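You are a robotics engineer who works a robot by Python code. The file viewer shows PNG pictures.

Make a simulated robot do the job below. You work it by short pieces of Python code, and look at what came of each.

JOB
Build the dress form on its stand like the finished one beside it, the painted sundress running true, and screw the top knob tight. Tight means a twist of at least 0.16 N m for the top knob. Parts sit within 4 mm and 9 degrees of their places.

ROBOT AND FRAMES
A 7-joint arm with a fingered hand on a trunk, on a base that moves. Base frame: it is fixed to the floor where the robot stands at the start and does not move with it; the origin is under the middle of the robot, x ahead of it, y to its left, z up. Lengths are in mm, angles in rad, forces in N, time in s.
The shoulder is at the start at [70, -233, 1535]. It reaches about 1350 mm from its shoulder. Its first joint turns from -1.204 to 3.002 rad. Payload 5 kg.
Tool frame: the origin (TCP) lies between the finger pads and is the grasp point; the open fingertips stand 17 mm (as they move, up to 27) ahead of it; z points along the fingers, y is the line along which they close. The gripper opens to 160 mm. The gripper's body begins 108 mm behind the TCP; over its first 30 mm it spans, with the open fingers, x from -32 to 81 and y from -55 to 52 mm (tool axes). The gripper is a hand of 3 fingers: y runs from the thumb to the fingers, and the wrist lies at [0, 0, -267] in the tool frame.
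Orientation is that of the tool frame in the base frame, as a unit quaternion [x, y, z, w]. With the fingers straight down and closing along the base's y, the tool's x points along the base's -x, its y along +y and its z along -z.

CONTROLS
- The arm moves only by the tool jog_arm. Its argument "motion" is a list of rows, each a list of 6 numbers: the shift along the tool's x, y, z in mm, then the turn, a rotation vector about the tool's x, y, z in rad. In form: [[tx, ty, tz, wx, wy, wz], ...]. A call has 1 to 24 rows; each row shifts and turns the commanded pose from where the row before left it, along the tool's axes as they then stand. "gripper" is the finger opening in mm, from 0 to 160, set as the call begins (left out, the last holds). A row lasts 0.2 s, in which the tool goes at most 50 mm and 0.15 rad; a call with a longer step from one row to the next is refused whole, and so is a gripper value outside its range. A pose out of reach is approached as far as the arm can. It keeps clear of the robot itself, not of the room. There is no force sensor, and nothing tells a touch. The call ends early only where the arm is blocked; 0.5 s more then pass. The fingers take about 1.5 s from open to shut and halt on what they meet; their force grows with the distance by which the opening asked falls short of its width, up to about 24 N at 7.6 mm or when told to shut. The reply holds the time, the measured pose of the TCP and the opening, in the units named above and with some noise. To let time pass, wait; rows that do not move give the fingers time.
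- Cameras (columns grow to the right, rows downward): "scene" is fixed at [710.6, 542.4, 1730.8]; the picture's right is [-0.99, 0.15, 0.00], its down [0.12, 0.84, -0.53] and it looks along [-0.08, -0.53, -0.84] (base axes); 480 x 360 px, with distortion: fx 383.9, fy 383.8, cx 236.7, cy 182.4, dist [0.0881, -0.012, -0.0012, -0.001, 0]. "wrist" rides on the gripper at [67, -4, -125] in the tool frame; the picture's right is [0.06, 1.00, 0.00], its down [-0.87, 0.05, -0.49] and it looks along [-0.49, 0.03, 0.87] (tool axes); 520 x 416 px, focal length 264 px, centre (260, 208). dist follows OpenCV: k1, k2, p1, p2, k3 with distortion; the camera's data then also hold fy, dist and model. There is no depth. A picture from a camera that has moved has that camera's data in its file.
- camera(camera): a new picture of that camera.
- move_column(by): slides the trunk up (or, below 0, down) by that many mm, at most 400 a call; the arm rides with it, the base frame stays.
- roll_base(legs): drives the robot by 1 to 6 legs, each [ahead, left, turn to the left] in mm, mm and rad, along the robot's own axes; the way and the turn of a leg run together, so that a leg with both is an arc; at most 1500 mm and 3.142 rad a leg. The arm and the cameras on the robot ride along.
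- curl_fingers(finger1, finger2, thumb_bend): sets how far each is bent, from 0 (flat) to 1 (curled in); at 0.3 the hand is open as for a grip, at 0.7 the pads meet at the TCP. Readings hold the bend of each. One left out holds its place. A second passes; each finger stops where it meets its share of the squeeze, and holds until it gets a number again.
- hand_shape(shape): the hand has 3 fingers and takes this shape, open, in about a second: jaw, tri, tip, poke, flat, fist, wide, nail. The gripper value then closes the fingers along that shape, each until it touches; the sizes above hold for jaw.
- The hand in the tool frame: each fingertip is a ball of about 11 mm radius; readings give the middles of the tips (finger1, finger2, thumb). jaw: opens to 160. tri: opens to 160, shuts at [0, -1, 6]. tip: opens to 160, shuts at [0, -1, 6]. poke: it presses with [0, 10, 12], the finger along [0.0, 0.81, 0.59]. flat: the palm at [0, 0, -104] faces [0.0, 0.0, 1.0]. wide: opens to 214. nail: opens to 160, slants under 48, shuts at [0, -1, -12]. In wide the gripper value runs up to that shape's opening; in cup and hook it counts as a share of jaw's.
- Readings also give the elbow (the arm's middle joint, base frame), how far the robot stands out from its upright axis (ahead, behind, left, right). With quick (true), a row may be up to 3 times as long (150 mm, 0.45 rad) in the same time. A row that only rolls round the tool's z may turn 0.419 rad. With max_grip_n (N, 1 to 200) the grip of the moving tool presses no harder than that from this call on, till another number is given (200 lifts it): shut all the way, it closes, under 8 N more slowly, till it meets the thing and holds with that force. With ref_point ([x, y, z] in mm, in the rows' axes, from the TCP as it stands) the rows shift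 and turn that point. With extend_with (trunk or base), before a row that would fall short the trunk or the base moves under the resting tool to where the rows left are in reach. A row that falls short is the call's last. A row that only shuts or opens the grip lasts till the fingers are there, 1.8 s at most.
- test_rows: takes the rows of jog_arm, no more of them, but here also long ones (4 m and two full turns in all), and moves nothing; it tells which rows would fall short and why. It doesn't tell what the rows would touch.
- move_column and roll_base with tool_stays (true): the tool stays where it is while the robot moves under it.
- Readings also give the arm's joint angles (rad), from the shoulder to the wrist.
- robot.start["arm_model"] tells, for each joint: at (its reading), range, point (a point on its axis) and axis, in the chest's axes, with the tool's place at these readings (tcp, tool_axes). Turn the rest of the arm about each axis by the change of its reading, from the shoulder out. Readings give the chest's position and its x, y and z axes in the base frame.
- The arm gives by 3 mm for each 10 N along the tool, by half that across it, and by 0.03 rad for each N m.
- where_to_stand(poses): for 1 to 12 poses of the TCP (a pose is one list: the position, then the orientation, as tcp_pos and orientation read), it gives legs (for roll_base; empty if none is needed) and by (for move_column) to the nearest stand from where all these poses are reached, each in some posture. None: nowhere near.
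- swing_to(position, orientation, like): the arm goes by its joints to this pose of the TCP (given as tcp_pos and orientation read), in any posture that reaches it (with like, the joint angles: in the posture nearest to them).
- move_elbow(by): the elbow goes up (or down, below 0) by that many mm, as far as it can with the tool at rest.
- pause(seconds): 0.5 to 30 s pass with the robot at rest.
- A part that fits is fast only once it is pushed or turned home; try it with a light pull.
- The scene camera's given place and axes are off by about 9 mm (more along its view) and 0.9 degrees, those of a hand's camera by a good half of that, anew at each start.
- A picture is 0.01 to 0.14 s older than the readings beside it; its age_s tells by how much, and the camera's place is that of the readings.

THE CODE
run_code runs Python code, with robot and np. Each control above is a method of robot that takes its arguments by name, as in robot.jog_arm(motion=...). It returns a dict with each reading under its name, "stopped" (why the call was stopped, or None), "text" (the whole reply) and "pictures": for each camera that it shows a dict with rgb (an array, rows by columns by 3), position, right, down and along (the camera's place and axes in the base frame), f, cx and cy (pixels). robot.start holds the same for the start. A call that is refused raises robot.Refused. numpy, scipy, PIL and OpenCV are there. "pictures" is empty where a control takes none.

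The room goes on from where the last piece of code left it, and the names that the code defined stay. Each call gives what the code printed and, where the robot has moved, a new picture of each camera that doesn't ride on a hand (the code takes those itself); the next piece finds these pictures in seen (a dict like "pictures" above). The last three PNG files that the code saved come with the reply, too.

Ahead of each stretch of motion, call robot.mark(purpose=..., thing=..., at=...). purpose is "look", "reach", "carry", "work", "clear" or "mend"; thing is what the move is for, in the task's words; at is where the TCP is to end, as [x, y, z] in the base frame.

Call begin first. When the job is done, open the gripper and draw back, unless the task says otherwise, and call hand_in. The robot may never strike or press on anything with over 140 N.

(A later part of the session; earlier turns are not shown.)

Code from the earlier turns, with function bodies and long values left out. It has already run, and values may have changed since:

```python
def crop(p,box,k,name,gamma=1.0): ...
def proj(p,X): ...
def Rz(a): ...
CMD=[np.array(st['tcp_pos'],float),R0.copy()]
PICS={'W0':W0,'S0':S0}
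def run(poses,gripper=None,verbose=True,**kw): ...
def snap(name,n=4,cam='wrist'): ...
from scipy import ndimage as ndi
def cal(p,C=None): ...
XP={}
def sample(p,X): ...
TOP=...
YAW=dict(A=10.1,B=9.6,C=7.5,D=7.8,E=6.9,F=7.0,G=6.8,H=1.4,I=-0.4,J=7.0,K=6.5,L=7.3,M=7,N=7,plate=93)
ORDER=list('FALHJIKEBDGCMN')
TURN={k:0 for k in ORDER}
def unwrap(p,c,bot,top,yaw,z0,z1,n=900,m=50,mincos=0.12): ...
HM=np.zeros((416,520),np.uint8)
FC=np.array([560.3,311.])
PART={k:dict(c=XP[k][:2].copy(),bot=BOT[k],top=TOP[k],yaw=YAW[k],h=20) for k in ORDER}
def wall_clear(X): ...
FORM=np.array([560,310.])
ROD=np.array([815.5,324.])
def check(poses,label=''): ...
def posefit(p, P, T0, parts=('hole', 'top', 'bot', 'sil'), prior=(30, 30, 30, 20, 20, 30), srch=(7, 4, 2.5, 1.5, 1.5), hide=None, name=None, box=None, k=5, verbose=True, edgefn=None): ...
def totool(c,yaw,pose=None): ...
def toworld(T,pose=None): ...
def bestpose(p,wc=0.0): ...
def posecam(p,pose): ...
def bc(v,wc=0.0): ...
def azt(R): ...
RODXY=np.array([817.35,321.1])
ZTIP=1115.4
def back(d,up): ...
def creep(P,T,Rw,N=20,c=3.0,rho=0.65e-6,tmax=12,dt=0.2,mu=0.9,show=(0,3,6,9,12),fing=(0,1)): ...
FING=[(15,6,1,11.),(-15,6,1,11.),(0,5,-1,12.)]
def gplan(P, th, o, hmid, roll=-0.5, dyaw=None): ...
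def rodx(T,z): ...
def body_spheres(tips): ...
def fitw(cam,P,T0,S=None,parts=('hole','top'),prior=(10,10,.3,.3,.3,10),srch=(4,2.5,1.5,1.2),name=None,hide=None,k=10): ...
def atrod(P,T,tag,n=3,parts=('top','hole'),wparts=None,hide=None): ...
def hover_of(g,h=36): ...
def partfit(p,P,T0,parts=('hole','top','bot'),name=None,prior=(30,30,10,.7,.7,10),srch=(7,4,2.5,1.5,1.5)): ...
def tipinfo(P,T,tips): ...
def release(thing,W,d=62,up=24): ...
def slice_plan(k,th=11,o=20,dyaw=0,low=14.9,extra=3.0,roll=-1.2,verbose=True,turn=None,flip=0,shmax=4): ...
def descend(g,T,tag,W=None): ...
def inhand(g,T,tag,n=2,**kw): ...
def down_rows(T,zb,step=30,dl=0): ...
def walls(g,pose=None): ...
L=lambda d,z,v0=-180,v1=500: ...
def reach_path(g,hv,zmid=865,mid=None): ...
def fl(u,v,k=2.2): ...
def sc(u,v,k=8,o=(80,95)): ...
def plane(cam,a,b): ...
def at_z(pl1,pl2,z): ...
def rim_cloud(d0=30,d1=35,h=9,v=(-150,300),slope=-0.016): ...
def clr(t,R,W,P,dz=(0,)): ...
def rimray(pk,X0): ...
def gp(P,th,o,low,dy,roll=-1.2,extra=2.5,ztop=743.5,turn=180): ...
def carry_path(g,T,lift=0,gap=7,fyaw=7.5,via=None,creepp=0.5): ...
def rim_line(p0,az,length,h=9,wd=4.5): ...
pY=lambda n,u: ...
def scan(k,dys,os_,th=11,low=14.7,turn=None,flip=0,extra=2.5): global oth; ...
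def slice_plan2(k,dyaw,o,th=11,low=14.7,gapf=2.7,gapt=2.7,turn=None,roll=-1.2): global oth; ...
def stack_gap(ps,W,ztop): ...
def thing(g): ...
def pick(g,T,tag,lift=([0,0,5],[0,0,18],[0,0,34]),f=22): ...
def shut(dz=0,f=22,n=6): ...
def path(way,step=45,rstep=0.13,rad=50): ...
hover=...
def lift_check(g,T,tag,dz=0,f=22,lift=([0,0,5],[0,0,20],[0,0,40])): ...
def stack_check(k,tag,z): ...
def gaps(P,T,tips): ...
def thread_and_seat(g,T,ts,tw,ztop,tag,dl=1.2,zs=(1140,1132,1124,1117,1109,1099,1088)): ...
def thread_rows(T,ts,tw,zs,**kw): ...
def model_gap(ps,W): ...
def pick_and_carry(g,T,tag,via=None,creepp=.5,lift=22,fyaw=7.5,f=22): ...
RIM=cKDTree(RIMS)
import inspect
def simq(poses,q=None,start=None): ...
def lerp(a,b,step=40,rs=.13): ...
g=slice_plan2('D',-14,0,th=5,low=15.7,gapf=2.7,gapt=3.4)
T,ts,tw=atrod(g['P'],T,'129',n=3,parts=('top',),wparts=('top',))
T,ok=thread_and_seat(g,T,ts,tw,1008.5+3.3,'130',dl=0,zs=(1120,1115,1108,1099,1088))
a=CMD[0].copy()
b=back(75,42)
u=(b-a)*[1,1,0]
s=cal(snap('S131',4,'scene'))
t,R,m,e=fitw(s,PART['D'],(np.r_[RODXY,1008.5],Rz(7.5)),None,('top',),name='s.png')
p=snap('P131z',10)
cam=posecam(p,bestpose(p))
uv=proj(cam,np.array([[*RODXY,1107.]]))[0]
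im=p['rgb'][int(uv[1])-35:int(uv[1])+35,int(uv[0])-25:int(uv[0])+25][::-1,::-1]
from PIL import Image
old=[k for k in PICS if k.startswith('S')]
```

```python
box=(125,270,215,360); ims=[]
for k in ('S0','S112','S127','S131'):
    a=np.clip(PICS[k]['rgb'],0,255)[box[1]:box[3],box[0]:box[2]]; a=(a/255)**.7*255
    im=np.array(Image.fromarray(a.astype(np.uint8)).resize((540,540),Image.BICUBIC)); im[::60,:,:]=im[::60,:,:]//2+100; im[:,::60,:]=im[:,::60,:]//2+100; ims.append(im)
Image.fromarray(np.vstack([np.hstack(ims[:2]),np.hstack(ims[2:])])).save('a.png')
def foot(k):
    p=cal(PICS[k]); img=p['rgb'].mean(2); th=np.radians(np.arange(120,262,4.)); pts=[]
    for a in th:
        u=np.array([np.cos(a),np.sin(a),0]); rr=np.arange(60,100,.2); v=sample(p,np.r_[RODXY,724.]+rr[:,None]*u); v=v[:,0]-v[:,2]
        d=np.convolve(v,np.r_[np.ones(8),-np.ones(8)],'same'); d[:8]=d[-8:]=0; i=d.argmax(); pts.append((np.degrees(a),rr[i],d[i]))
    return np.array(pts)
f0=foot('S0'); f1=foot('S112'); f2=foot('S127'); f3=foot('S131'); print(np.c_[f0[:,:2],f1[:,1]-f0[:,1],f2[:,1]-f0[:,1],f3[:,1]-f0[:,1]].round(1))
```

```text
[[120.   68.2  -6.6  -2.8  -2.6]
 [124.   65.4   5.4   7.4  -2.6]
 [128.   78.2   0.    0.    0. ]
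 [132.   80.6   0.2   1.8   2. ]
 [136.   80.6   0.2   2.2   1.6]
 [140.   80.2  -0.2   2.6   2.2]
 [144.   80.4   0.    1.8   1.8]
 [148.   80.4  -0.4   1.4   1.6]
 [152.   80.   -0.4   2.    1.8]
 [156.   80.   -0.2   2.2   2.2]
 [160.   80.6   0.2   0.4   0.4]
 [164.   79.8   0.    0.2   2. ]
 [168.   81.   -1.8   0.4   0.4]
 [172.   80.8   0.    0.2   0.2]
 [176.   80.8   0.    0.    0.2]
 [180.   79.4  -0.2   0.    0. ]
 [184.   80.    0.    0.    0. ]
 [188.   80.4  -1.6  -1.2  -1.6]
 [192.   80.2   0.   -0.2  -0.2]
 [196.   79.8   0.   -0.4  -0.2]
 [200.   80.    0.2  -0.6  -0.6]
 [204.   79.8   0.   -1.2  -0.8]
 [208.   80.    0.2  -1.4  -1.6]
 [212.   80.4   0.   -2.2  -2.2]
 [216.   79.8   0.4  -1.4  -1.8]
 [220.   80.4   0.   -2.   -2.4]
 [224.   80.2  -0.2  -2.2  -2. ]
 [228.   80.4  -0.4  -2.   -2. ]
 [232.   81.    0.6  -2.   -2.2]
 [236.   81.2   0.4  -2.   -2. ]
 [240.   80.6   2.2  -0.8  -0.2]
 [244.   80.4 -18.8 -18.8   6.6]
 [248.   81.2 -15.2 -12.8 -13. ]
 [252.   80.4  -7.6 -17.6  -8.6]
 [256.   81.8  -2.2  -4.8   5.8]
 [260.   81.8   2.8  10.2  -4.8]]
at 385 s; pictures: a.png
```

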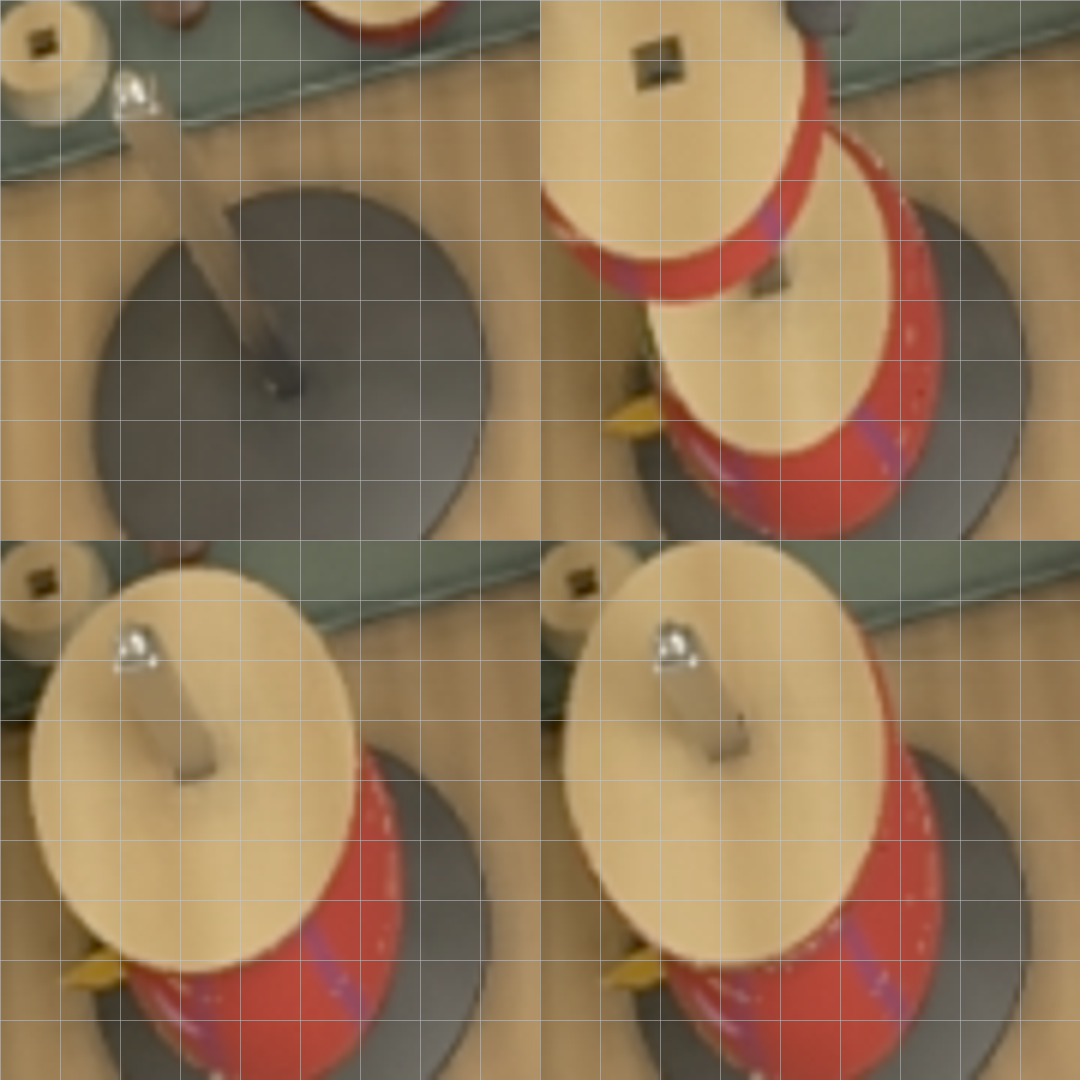

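```python
RODXY=np.array([817.4,323.85]); print(ROD)
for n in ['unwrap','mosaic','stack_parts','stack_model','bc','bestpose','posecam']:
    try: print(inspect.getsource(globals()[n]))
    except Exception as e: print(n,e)
print([k for k in PICS if k.startswith('P')])
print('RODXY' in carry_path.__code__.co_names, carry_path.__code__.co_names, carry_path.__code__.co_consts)
```

```text
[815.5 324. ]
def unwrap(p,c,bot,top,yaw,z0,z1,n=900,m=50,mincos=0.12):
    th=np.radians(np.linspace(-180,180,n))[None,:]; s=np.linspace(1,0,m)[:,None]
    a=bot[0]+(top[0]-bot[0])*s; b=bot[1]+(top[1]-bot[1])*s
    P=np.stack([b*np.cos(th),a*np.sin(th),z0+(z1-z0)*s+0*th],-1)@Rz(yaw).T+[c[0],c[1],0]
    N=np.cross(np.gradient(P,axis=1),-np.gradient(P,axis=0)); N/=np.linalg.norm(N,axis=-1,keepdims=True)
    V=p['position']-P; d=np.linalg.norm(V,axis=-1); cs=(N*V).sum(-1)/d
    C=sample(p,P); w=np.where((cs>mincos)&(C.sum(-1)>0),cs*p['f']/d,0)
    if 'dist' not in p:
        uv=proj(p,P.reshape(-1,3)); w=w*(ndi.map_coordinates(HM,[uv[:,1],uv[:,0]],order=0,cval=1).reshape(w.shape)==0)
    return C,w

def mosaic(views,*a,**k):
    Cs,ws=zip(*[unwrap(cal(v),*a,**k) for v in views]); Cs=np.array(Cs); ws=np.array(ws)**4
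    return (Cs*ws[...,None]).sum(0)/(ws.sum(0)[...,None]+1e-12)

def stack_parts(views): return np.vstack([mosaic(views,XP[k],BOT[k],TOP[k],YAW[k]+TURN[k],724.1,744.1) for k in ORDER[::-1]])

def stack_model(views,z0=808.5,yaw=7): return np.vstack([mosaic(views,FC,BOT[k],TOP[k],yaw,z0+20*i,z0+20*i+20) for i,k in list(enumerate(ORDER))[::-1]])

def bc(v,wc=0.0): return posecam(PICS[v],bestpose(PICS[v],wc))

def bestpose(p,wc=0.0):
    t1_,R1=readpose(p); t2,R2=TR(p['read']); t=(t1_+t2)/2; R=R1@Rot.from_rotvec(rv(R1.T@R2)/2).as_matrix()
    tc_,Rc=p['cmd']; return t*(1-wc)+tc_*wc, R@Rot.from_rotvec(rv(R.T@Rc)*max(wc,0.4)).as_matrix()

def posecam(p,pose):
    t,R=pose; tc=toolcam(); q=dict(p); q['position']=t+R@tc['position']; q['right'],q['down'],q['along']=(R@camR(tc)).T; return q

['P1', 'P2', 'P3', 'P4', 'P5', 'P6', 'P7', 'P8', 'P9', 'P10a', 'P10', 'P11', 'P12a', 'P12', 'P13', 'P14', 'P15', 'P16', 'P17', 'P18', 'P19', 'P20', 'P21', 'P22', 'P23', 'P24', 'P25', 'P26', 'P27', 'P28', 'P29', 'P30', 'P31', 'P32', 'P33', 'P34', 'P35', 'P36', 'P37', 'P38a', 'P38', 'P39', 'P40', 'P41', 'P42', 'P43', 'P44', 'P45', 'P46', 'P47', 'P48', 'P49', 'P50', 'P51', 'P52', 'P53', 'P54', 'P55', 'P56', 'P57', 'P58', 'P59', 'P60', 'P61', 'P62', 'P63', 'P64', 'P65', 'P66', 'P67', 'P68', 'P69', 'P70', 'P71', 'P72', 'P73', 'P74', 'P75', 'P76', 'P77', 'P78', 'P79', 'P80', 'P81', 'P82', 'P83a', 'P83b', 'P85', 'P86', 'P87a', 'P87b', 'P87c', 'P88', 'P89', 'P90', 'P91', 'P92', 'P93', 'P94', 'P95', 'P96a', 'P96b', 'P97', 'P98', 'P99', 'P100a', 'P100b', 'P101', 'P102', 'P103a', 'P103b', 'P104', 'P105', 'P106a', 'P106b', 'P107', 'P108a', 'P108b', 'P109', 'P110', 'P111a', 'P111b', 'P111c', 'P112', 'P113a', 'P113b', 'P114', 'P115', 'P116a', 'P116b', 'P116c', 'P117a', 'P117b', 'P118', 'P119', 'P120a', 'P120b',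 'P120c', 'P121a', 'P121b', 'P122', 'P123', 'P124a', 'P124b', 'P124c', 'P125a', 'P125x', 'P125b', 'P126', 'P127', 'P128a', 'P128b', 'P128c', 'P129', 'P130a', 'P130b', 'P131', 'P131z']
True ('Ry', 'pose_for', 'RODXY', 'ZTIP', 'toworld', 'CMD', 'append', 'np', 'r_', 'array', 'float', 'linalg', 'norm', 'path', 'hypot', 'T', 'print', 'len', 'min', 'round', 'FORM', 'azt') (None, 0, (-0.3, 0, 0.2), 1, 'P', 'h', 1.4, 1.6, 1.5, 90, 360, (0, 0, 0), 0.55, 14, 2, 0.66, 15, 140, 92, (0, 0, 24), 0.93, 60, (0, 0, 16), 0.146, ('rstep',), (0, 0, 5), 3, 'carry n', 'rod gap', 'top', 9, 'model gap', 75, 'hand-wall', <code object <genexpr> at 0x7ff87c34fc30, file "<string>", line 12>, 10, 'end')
at 385 s; pictures: none, as the robot has not moved
```

```python
def views_of(X,rad=30,dmax=520):
    out=[]
    for k,p in PICS.items():
        if not k.startswith('P') or 'cmd' not in p or 'read' not in p: continue
        try: c=bc(k)
        except Exception: continue
        V=c['position']-X; d=np.linalg.norm(V)
        if (X-c['position'])@c['along']<40 or d>dmax: continue
        pts=X+rad*np.array([[0,0,0],[1,0,0],[-1,0,0],[0,1,0],[0,-1,0]]); uv=proj(c,pts)
        ok=(uv[:,0]>2)&(uv[:,0]<518)&(uv[:,1]>2)&(uv[:,1]<414)
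        if not ok.all(): continue
        hm=ndi.map_coordinates(HM,[uv[:,1],uv[:,0]],order=0).mean()
        out.append('%s az%d el%d d%d h%.1f'%(k,np.degrees(np.arctan2(V[1],V[0])),np.degrees(np.arcsin(V[2]/d)),d,hm))
    return out
print('model',views_of(np.r_[FORM,1055.],25,900))
for k in 'CMN': print(k,views_of(np.r_[PART[k]['c'],735.],25,420))
print(FC,FORM)
```

```text
model ['P4 az-135 el-28 d380 h0.0', 'P82 az-16 el32 d364 h0.0', 'P128c az-10 el35 d358 h0.0']
C ['P1 az112 el60 d336 h0.0', 'P2 az153 el38 d399 h0.0', 'P66 az97 el28 d307 h0.0', 'P67 az98 el23 d291 h0.0', 'P68 az98 el23 d291 h0.0', 'P69 az98 el29 d304 h0.0', 'P70 az98 el29 d305 h0.0', 'P100b az58 el22 d405 h0.0', 'P123 az-20 el44 d215 h0.0', 'P124a az-22 el37 d193 h0.0', 'P124b az-22 el37 d191 h0.0', 'P127 az-141 el58 d191 h0.0']
M ['P3 az-138 el43 d360 h0.0', 'P4 az-175 el21 d380 h0.0', 'P6 az179 el66 d381 h0.0', 'P9 az-68 el32 d258 h0.0', 'P10a az-67 el23 d237 h0.0', 'P10 az-67 el23 d236 h0.0', 'P11 az-67 el24 d237 h0.0', 'P12a az-69 el23 d242 h0.0', 'P12 az-69 el23 d242 h0.0', 'P32 az-117 el21 d360 h0.0', 'P33 az-117 el16 d346 h0.0', 'P46 az-143 el26 d285 h0.0', 'P47 az-143 el26 d286 h0.0', 'P48 az-142 el26 d285 h0.0', 'P49 az-142 el31 d301 h0.0', 'P50 az-142 el31 d301 h0.0', 'P51 az-142 el26 d290 h0.0', 'P52 az-142 el26 d290 h0.0', 'P53 az-141 el26 d285 h0.0', 'P54 az-141 el28 d289 h0.0', 'P57 az-134 el27 d271 h0.0', 'P58 az-134 el27 d272 h0.0', 'P59 az-134 el27 d272 h0.0', 'P60 az-134 el32 d287 h0.0', 'P86 az43 el45 d221 h0.0', 'P87a az42 el37 d195 h0.0', 'P87b az42 el37 d195 h0.0', 'P87c az41 el46 d218 h0.0', 'P88 az41 el46 d218 h0.0', 'P104 az-89 el28 d310 h0.0', 'P105 az-89 el23 d291 h0.0', 'P106a az-89 el23 d290 h0.0', 'P106b az-88 el30 d309 h0.0', 'P110 az-70 el26 d328 h0.0', 'P111a az-70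 el21 d313 h0.0', 'P111b az-70 el21 d313 h0.0']
N ['P7 az-154 el32 d354 h0.0', 'P8 az-154 el32 d353 h0.0', 'P9 az-120 el24 d335 h0.0', 'P10a az-120 el17 d317 h0.0', 'P10 az-120 el17 d318 h0.0', 'P11 az-120 el17 d318 h0.0', 'P12a az-120 el17 d326 h0.0', 'P12 az-120 el17 d326 h0.0', 'P29 az128 el61 d368 h0.0', 'P85 az-141 el65 d284 h0.0', 'P91 az-160 el28 d248 h0.0', 'P94 az-172 el39 d254 h0.0', 'P110 az-111 el21 d392 h0.0', 'P111a az-112 el17 d381 h0.0', 'P111b az-112 el17 d381 h0.0']
[560.3 311. ] [560. 310.]
at 385 s; pictures: none, as the robot has not moved
```

```python
def around(k,X,half,size=480,gamma=.65,up=(0,0,1)):
    c=bc(k) if k.startswith('P') else cal(PICS[k]); V=c['position']-X; V=V/np.linalg.norm(V); e1=np.cross(up,V); e1/=np.linalg.norm(e1); e2=np.cross(V,e1)
    s=np.linspace(-half,half,size); P=X+s[None,:,None]*e1+(-s)[:,None,None]*e2
    uv=proj(c,P.reshape(-1,3)); im=np.stack([ndi.map_coordinates(np.asarray(c['rgb'],float)[...,i],[uv[:,1],uv[:,0]],order=3,cval=0) for i in range(3)],-1).reshape(size,size,3)
    return ((np.clip(im,0,255)/255)**gamma*255).astype(np.uint8)
import cv2
def lab(im,t): im=np.ascontiguousarray(im); cv2.putText(im,t,(5,20),cv2.FONT_HERSHEY_SIMPLEX,.6,(0,0,255),2); return im
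X=np.r_[FC,1055.]
Image.fromarray(np.vstack([np.hstack([lab(around(k,X,95,600),k) for k in('P82','P128c')]),np.hstack([lab(around(k,X,95,600),k) for k in('P4','S131')])])).save('a.png')
X=np.r_[PART['C']['c'],735.]
Image.fromarray(np.vstack([np.hstack([lab(around(k,X,80,600),k) for k in('P123','P124b')]),np.hstack([lab(around(k,X,80,600),k) for k in('P127','P2')])])).save('b.png')
X=np.r_[PART['M']['c'],735.]
Image.fromarray(np.vstack([np.hstack([lab(around(k,X,80,600),k) for k in('P87b','P88')]),np.hstack([lab(around(k,X,80,600),k) for k in('P4','P58')])])).save('c.png')
```

```text
at 385 s; pictures: a.png, b.png, c.png
```

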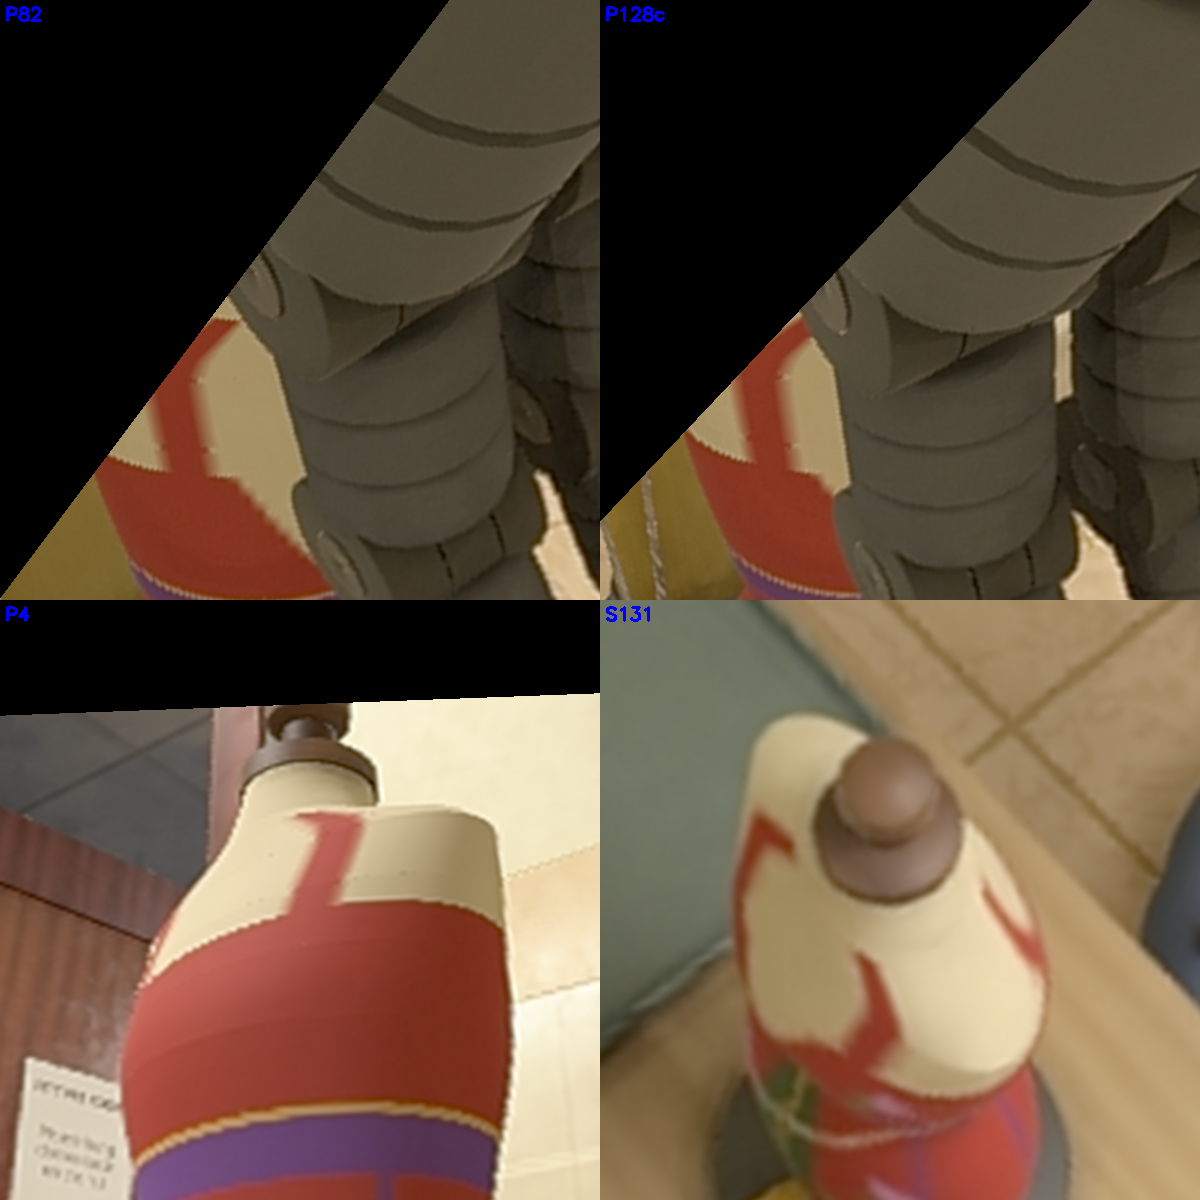

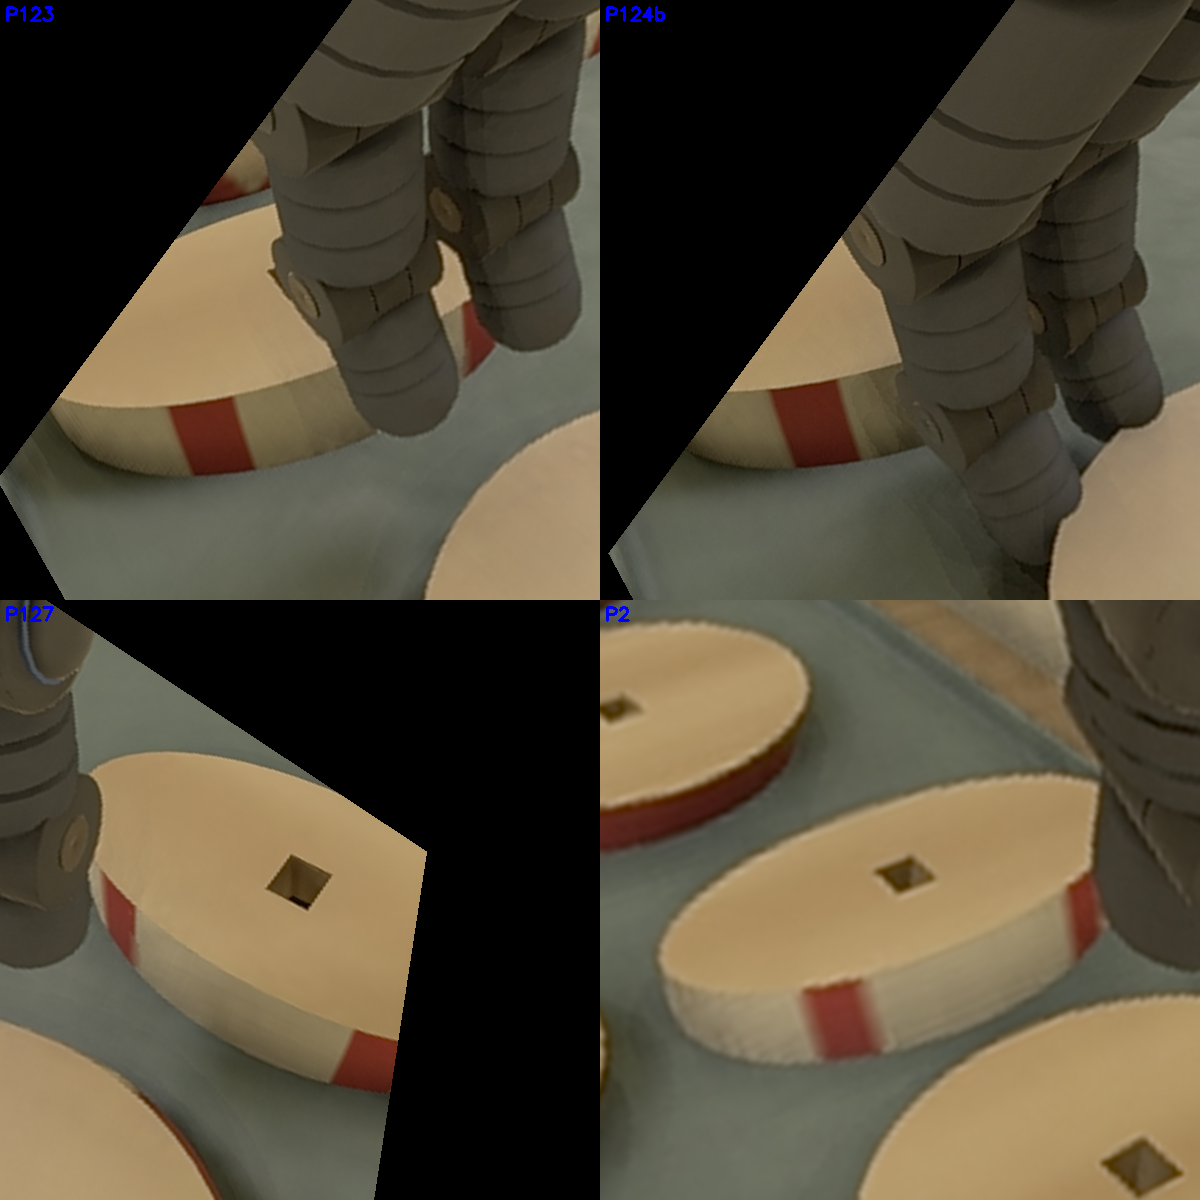

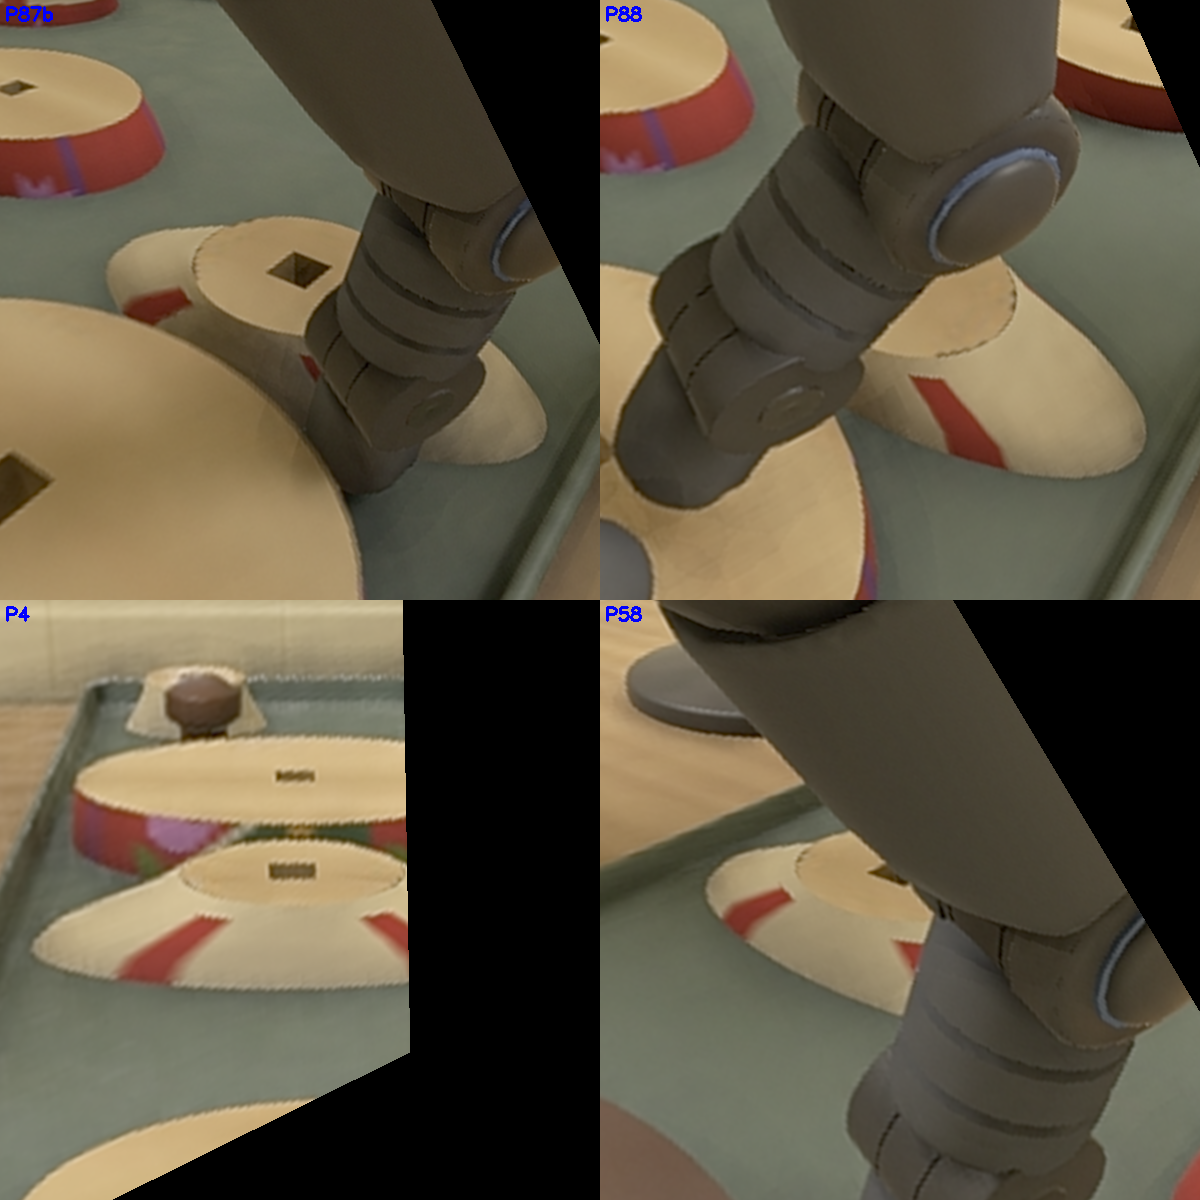

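```python
def fit_in(k,P,z=743.5,parts=('hole','top'),name=None,hide=None):
    p=PICS[k]; bp=bestpose(p); T0=totool([*P['c'],z],P['yaw'],bp)
    T=posefit(p,P,T0,parts=parts,srch=(6,4,2.5,1.5,1.5),prior=(10,10,1.5,.3,.3,5),verbose=False,name=name,hide=hide); return toworld(T,bp)
def strip(k,P,c=None,yaw=None,z=743.5):
    cam=bc(k) if k.startswith('P') else cal(PICS[k]); C,w=unwrap(cam,P['c'] if c is None else c,P['bot'],P['top'],P['yaw'] if yaw is None else yaw,z-20,z,n=1440,m=60,mincos=.08)
    im=((np.clip(C,0,255)/255)**.65*255*(w>0)[...,None]).astype(np.uint8); im=np.ascontiguousarray(im); im[-6:,::120]=255; im[-3:,::40]=255; return lab(im,k)
rows=[]
for k in('P123','P124b','P127','P2','P1','P66','P67'):
    try:
        c,yw,_=fit_in(k,PART['C']); print(k,c,yw); rows.append(strip(k,PART['C'],c,yw,c[2]))
    except Exception as e: print(k,e)
rows.append(strip('S131',PART['C']))
for k in('P127','P123','P66','P1','P2'):
    try:
        c,yw,_=fit_in(k,PART['G']); print('G',k,c,yw); rows.append(strip(k,PART['G'],c,yw,c[2]))
    except Exception as e: print(k,e)
Image.fromarray(np.vstack(rows)).save('a.png')
```

```text
P123 [ 700.51 -386.59  744.68] 7.60640072173529
P124b [ 697.36 -384.54  743.51] 9.158211168500857
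P127 [ 699.89 -385.49  742.85] 7.179713906891584
P2 [ 695.15 -385.3   746.84] 7.046853970691363
P1 [ 699.86 -385.01  744.41] 7.478437072325138
P66 [ 698.89 -388.72  742.29] 6.81161207052715
P67 [ 699.17 -388.98  742.24] 6.833202288725957
G P127 [ 554.01 -239.39  743.79] 6.897638797079231
G P123 [ 553.93 -240.56  743.5 ] 6.800000000000007
G P66 [ 552.1  -241.76  742.1 ] 6.940390750865796
G P1 [ 553.93 -240.56  743.5 ] 6.800000000000021
G P2 [ 555.03 -241.9   741.12] 6.796384385094299
at 385 s; pictures: a.png
```

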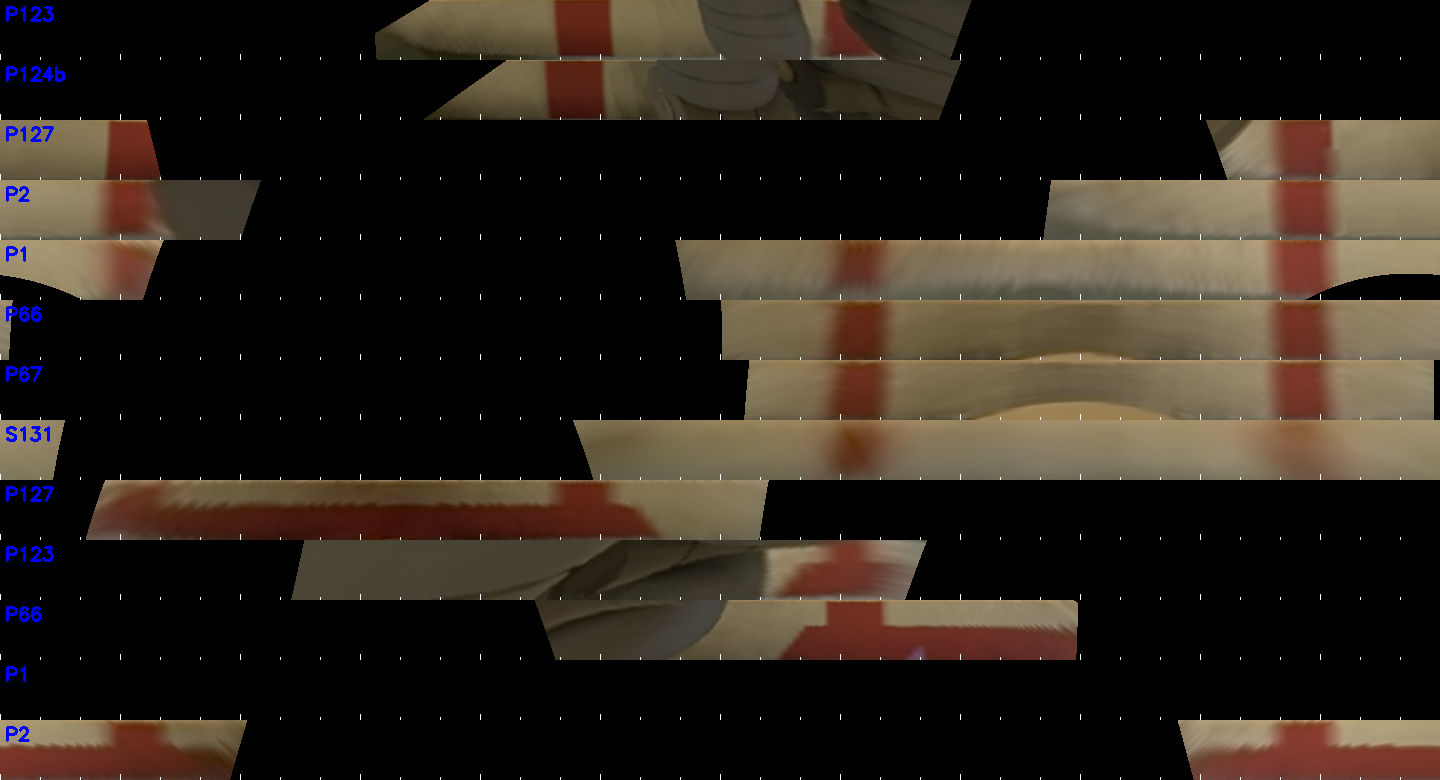

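```python
def face(cam,c,yaw,z,top,half=76,size=228):
    s=np.linspace(-half,half,size); L=np.stack(np.broadcast_arrays(s[None,:],-s[:,None],0*s[None,:]),-1); P=L@Rz(yaw).T+[c[0],c[1],z]
    v=sample(cam,P).sum(-1); m=((L[...,0]/(top[1]-3))**2+(L[...,1]/(top[0]-3))**2<1)&(np.abs(L[...,:2]).max(-1)>9)
    mu=np.median(v[m]); im=np.clip(128+(v/mu-1)*900,0,255)*m; return np.repeat(im[...,None],3,-1).astype(np.uint8)
s0=cal(PICS['S0']); ims=[]
print(TURN,ORDER)
for k in ORDER:
    ims.append(lab(face(s0,XP[k],YAW[k]+TURN[k],743.5,TOP[k]),k+str(TURN[k])))
while len(ims)%5: ims.append(ims[0]*0)
Image.fromarray(np.vstack([np.hstack(ims[i:i+5]) for i in range(0,len(ims),5)])).save('a.png')
```

```text
{'F': 180, 'A': 180, 'L': 180, 'H': 180, 'J': 0, 'I': 0, 'K': 180, 'E': 0, 'B': 0, 'D': 0, 'G': 0, 'C': 0, 'M': 0, 'N': 0} ['F', 'A', 'L', 'H', 'J', 'I', 'K', 'E', 'B', 'D', 'G', 'C', 'M', 'N']
at 385 s; pictures: a.png
```

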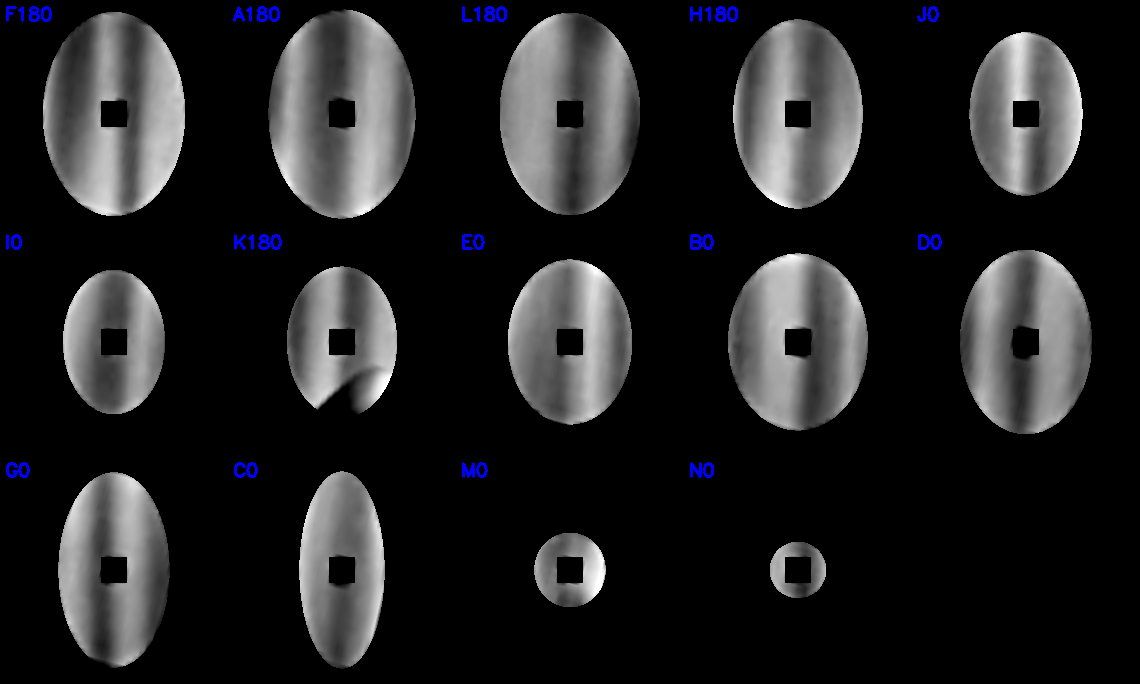

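```python
print(FING)
for th in (0,3):
    g=slice_plan2('G',90,0,th=th,low=14.5,gapf=5,gapt=5,roll=-.3); walls(g); print(g['T'][0],g['w'],creep(g['P'],g['T'],g['R'],N=20,c=.4))
P=PART['C']; tip=np.r_[P['c'],735]+Rz(P['yaw'])@[0,-69,0]
for z in(724,728,733,737): 
    d,i=RIM.query(np.r_[tip[:2],z]); print(z,d,RIM.data[i]-np.r_[tip[:2],723.7])
hv=hover_of(g,36); ps=reach_path(g,hv,zmid=960); check(ps); print('model',model_gap(ps,150))
for t,R in ps: print(t.round(),np.round(azt(R),1))
```

```text
[(15, 6, 1, 11.0), (-15, 6, 1, 11.0), (0, 5, -1, 12.0)]
G az 7 W 142.3 sh -0.0 own [3.6 3.7 3.5] other 90.1 rim [39.8 69.7] wall 437.6 [208.  191.4  90.6] h14.6 gap4.6 h14.6 gap4.6 h14.8 gap4.9 [0.   2.18]
   right wall 184 far wall 417 tip centres to far wall [491. 461. 478.] right [374. 374. 209.]
[0.   1.64 0.22] 132.29473054968472 t0 x0.0 z0.0 pitch0.0 roll0.0 yaw0.0 r0.16 | t3 x0.0 z0.1 pitch-0.0 roll0.0 yaw0.0 r0.16 | t6 x0.0 z0.3 pitch-0.0 roll0.1 yaw0.0 r0.16 | t9 x0.0 z0.4 pitch-0.0 roll0.1 yaw0.0 r0.15 | t12 x0.0 z0.6 pitch-0.0 roll0.1 yaw0.0 r0.15
G az 7 W 142.7 sh 0.1 own [4.  3.8 3.7] other 90.1 rim [39.8 69.8] wall 437.6 [208.1 192.1  90.6] h14.6 gap4.8 h16.2 gap4.6 h15.6 gap4.9 [-5.74  2.14]
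   right wall 184 far wall 431 tip centres to far wall [491. 461. 478.] right [374. 374. 209.]
[-0.24  1.59  1.01] 132.55074785200668 t0 x0.0 z0.0 pitch0.0 roll0.0 yaw0.0 r0.16 | t3 x0.0 z0.1 pitch-0.2 roll0.0 yaw-0.0 r0.16 | t6 x0.0 z0.3 pitch-0.3 roll0.1 yaw-0.0 r0.16 | t9 x0.0 z0.4 pitch-0.5 roll0.1 yaw-0.0 r0.16 | t12 x0.0 z0.6 pitch-0.6 roll0.1 yaw-0.0 r0.15
724 15.595679212220684 [  1.82 -15.25   3.  ]
728 15.415096823909087 [  1.82 -15.25   3.  ]
733 15.363111992382667 [  1.82 -15.25   9.  ]
737 15.950711899175277 [  1.82 -15.25   9.  ]
 n 16 err 0.0 arm clear [ 66. 248. 189.] hand-model 136 swing 115..143 marg [1.22 0.91 0.12 0.46 0.35 1.72 2.36] qend [ 1.41  1.61 -2.44  1.85 -0.51 -0.25  0.36]
    every row is in reach
model 122
[ 832.  233. 1050.] [107.    4.9]
[ 812.  197. 1036.] [99.5  5.9]
[ 791.  161. 1022.] [92.  7.]
[ 770.  126. 1008.] [84.5  8.1]
[749.  90. 994.] [77.   9.3]
[728.  55. 979.] [69.4 10.4]
[708.  20. 963.] [61.8 11.6]
[687. -15. 946.] [54.5 11.2]
[667. -49. 927.] [47.7  9.9]
[648. -82. 908.] [40.8  8.6]
[ 628. -116.  888.] [33.9  7.2]
[ 608. -149.  868.] [27.1  5.9]
[ 589. -183.  848.] [20.3  4.5]
[ 573. -209.  830.] [12.8  3. ]
[ 558. -235.  799.] [8.6 3. ]
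[ 554. -242.  780.] [6.8 3. ]
at 385 s; pictures: scene
```

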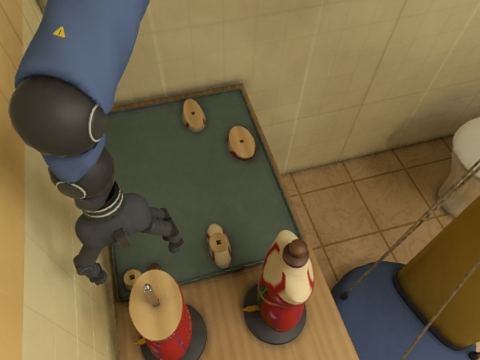

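```python
g=slice_plan2('G',90,0,th=0,low=14.5,gapf=5.5,gapt=5.5,roll=-.3)
hv=hover_of(g,36); ps=reach_path(g,hv,zmid=960)
walls(g,(CMD[0],CMD[1])); walls(g,ps[0]); walls(g,ps[1])
S=body_spheres([(15,g['W']/2+11,6),(-15,g['W']/2+11,6),(0,-g['W']/2-12,5)]); fw=(wall_clear(S[:,:3]@CMD[1].T+CMD[0])[1]-S[:,3]).min()-10; print('far wall true',fw)
if fw>8 and check(ps):
    robot.mark(purpose='reach',thing=thing(g),at=[float(v) for v in g['t']])
    T=hover(g,ps,'132',g['W'])
```

```text
G az 7 W 143.3 sh -0.0 own [4.  4.  3.9] other 89.9 rim [39.8 69.7] wall 437.6 [208.3 191.7  90.4] h14.6 gap5.1 h14.6 gap5.1 h14.8 gap5.4 [0.   2.18]
   right wall 643 far wall 19 tip centres to far wall [203. 210.  45.] right [709. 739. 762.]
   right wall 625 far wall 31 tip centres to far wall [218. 223.  56.] right [698. 728. 741.]
   right wall 588 far wall 55 tip centres to far wall [246. 247.  81.] right [676. 706. 697.]
far wall true 9.144636408492097
 n 16 err 0.0 arm clear [ 70. 248. 189.] hand-model 136 swing 115..143 marg [1.22 0.93 0.14 0.46 0.35 1.74 2.36] qend [ 1.41  1.59 -2.42  1.83 -0.57 -0.21  0.39]
    every row is in reach
t 388.8 tcp [ 551.4 -243.4  781.9] err [-2.72 -1.21  2.19] rot [-0.1   0.44 -0.15] w 143.4 q [1.337, 1.58, -2.353, 1.831, -0.574, -0.218, 0.403] elbow [378.3, -402.6, 1505.3] None
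(array([ 557.35, -238.83,  739.71]), np.float64(6.989232369082681), array([-1.08, -0.22])) [ 553.93 -240.56] 6.8
at 389 s; pictures: scene, f.png, w.png
```

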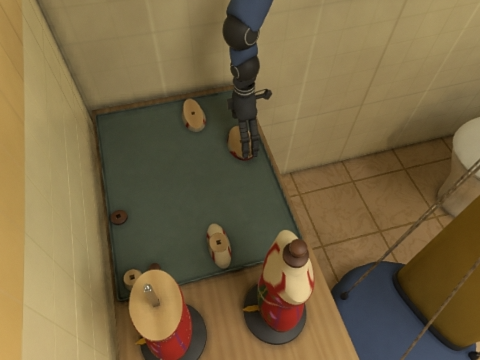

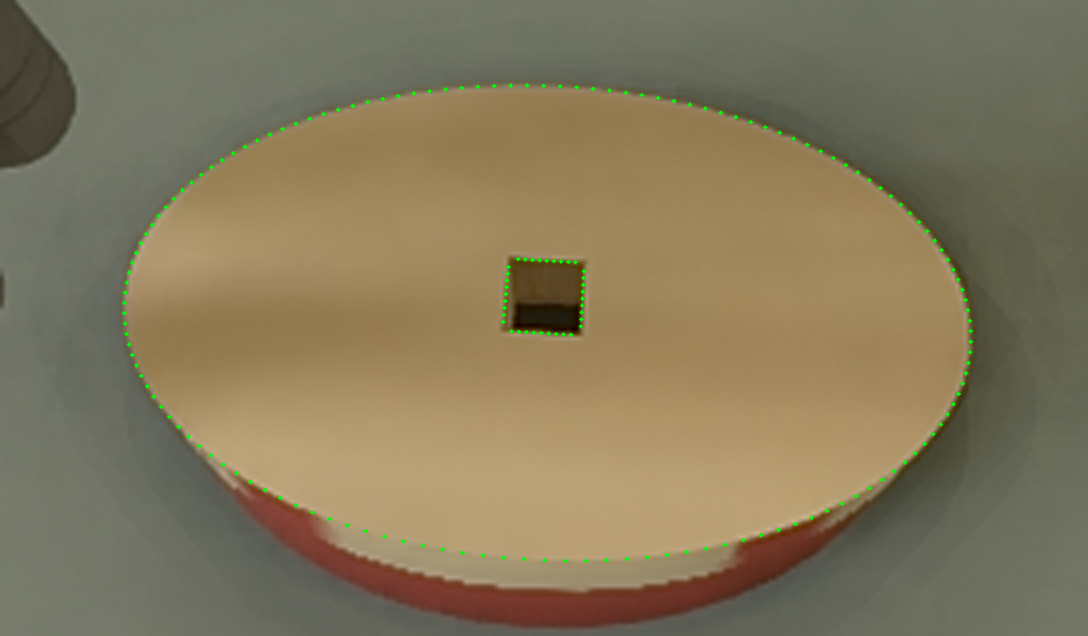

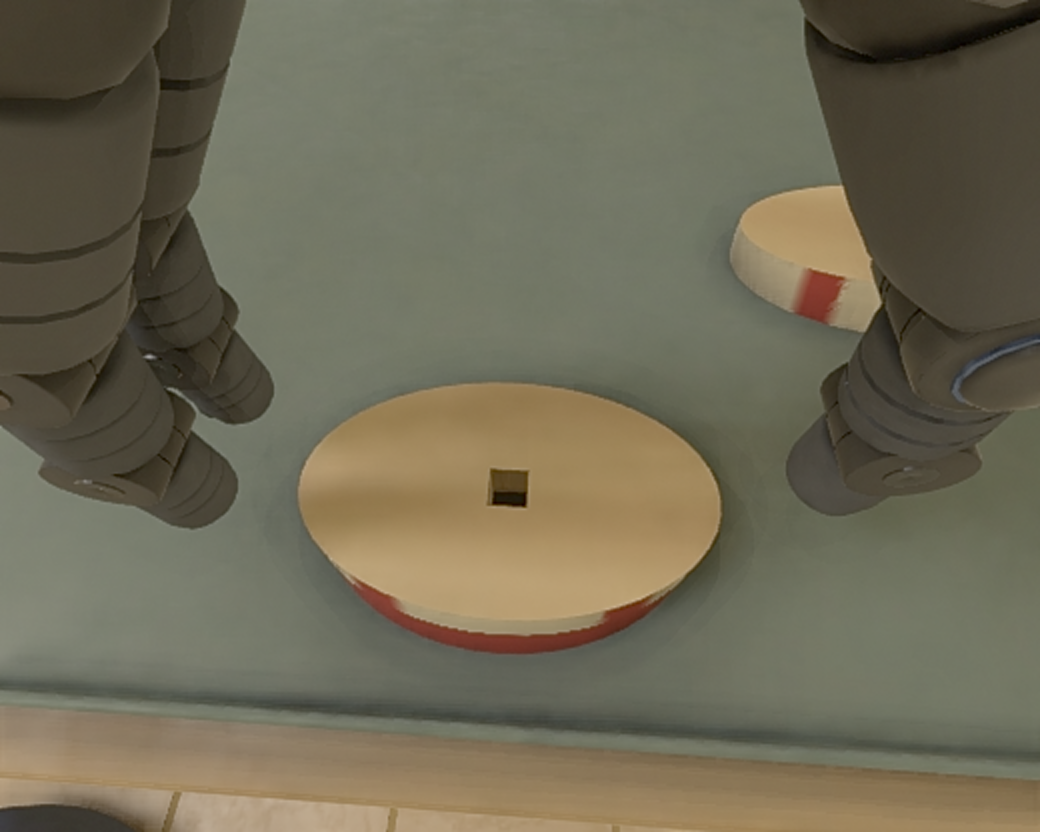

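```python
T,ts,tw=pick_and_carry(g,(T[0]+CMD[1].T@np.array([0,0,.6]),T[1]),'133',creepp=0.0)
```

```text
t 390.2 tcp [ 555.4 -240.8  742.6] err [-2.15 -0.35  1.58] rot [-0.1   0.44 -0.22] w 143.4 q [1.253, 1.501, -2.356, 1.768, -0.482, -0.199, 0.428] elbow [412.8, -385.6, 1484.3] None
dT [0.46 0.56 0.71] [-0.19 -0.87 -0.19] h14.9 gap5.3 h14.0 gap4.6 h16.3 gap5.9
[-0.52  0.5  -0.71]
t 392.2 tcp [ 555.4 -240.7  742.5] err [-2.15 -0.25  2.19] rot [-0.2   0.31 -0.34] w 125.8 q [1.253, 1.501, -2.356, 1.77, -0.482, -0.201, 0.428] elbow [412.8, -385.6, 1484.3] None
[[14.9, 73.8, 6.4], [-15.0, 72.7, 7.0], [0.1, -74.3, 5.3]]
T [0.58 1.98 0.75] turn [-0.28 -0.75 -0.19] h14.6 gap-3.7 h13.6 gap-4.0 h15.4 gap-3.5
carry n 20 rod gap 58.0 model gap 83.0 hand-wall 81 end [7.3 0.7]
model 114
 n 20 err 0.0 arm clear [ 73. 251. 261.] hand-model 116 swing 109..147 marg [1.19 0.98 0.21 0.42 0.06 1.73 1.75] qend [ 1.74  0.77 -1.87  1.77 -1.38  0.1   1.25]
    every row is in reach
t 397.2 tcp [ 818.4  323.7 1144.1] err [ 1.86  0.18 -0.75] rot [-0.21  0.16 -0.09] w 125.7 q [1.854, 0.744, -2.042, 1.794, -1.265, 0.148, 1.285] elbow [680.2, -57.4, 1633.2] None
T [0.41 2.18 1.01] | cmd (array([ 815.85,  325.63, 1143.84]), np.float64(7.581264989694584), array([ 0.24, -0.03])) | read [ 817.25  325.77 1143.09] 7.5 [0.34 0.13]
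scene [ 814.07  324.53 1143.09] yaw 10.4 50 0.22 off rod: scene [-3.33  0.68] read [-0.15  1.92]
[1.35 2.11] h14.7 gap-3.8 h13.8 gap-4.2 h15.8 gap-3.4
at 397 s; pictures: scene, f.png, s.png
```

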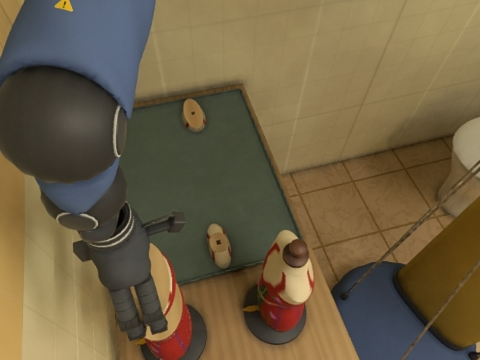

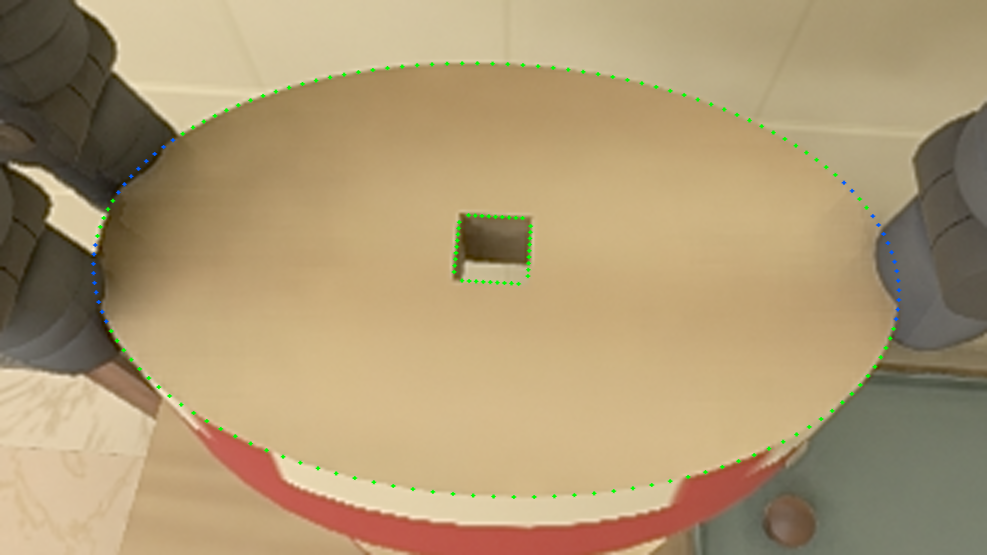

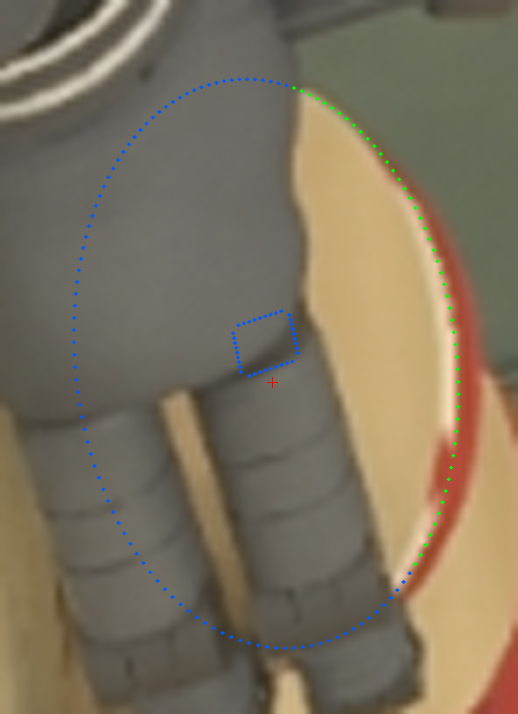

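```python
ts=tw+np.array([.5,-.6,0])
robot.mark(purpose='carry',thing=thing(g),at=[817.,324.,1029.])
r=run(thread_rows(T,ts,tw,(1138,1130,1122.5)))
def studview(g,T,tag,parts=('top',)):
    p=snap('P'+tag,6); T=posefit(p,g['P'],T,parts=parts,srch=(3,2,1.5,1.5),prior=(30,30,3,2,2,30),verbose=False)
    bp=bestpose(p); c,yw,tl=toworld(T,bp); cam=posecam(p,bp); 
    half=12; s=np.linspace(-half,half,720); Pp=np.stack(np.broadcast_arrays(c[0]+s[None,:],c[1]-s[:,None],ZTIP+0*s[None,:]),-1)
    uv=proj(cam,Pp.reshape(-1,3)); im=np.stack([ndi.map_coordinates(np.asarray(p['rgb'],float)[...,i],[uv[:,1],uv[:,0]],order=3) for i in range(3)],-1).reshape(720,720,3)
    im=np.ascontiguousarray(((np.clip(im,0,255)/255)**.5*255).astype(np.uint8)); cv2.circle(im,(360,360),int(2.4*30),(0,255,0),1)
    for d in range(-5,6): cv2.circle(im,(360+30*d,360),2,(255,0,0),-1); cv2.circle(im,(360,360+30*d),2,(255,0,0),-1)
    Image.fromarray(im).save('a.png'); print('T',T[0],'read',c,round(yw,1),tl,'off',c[:2]-RODXY,'cmd',toworld(T)[0]); return T,c
T,tw=studview(g,T,'134')
```

```text
t 398.4 tcp [ 816.3  322.4 1124.2] err [ 0.09 -0.04 -0.07] rot [-0.18  0.28 -0.01] w 125.7 q [1.824, 0.744, -2.046, 1.789, -1.248, 0.126, 1.281] elbow [684.8, -58.2, 1625.0] None
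T [0.4  2.17 1.06] read [ 815.66  324.19 1122.46] 7.5 [0.17 0.14] off [-1.74  0.34] cmd [ 815.53  324.54 1123.21]
at 398 s; pictures: scene, a.png
```

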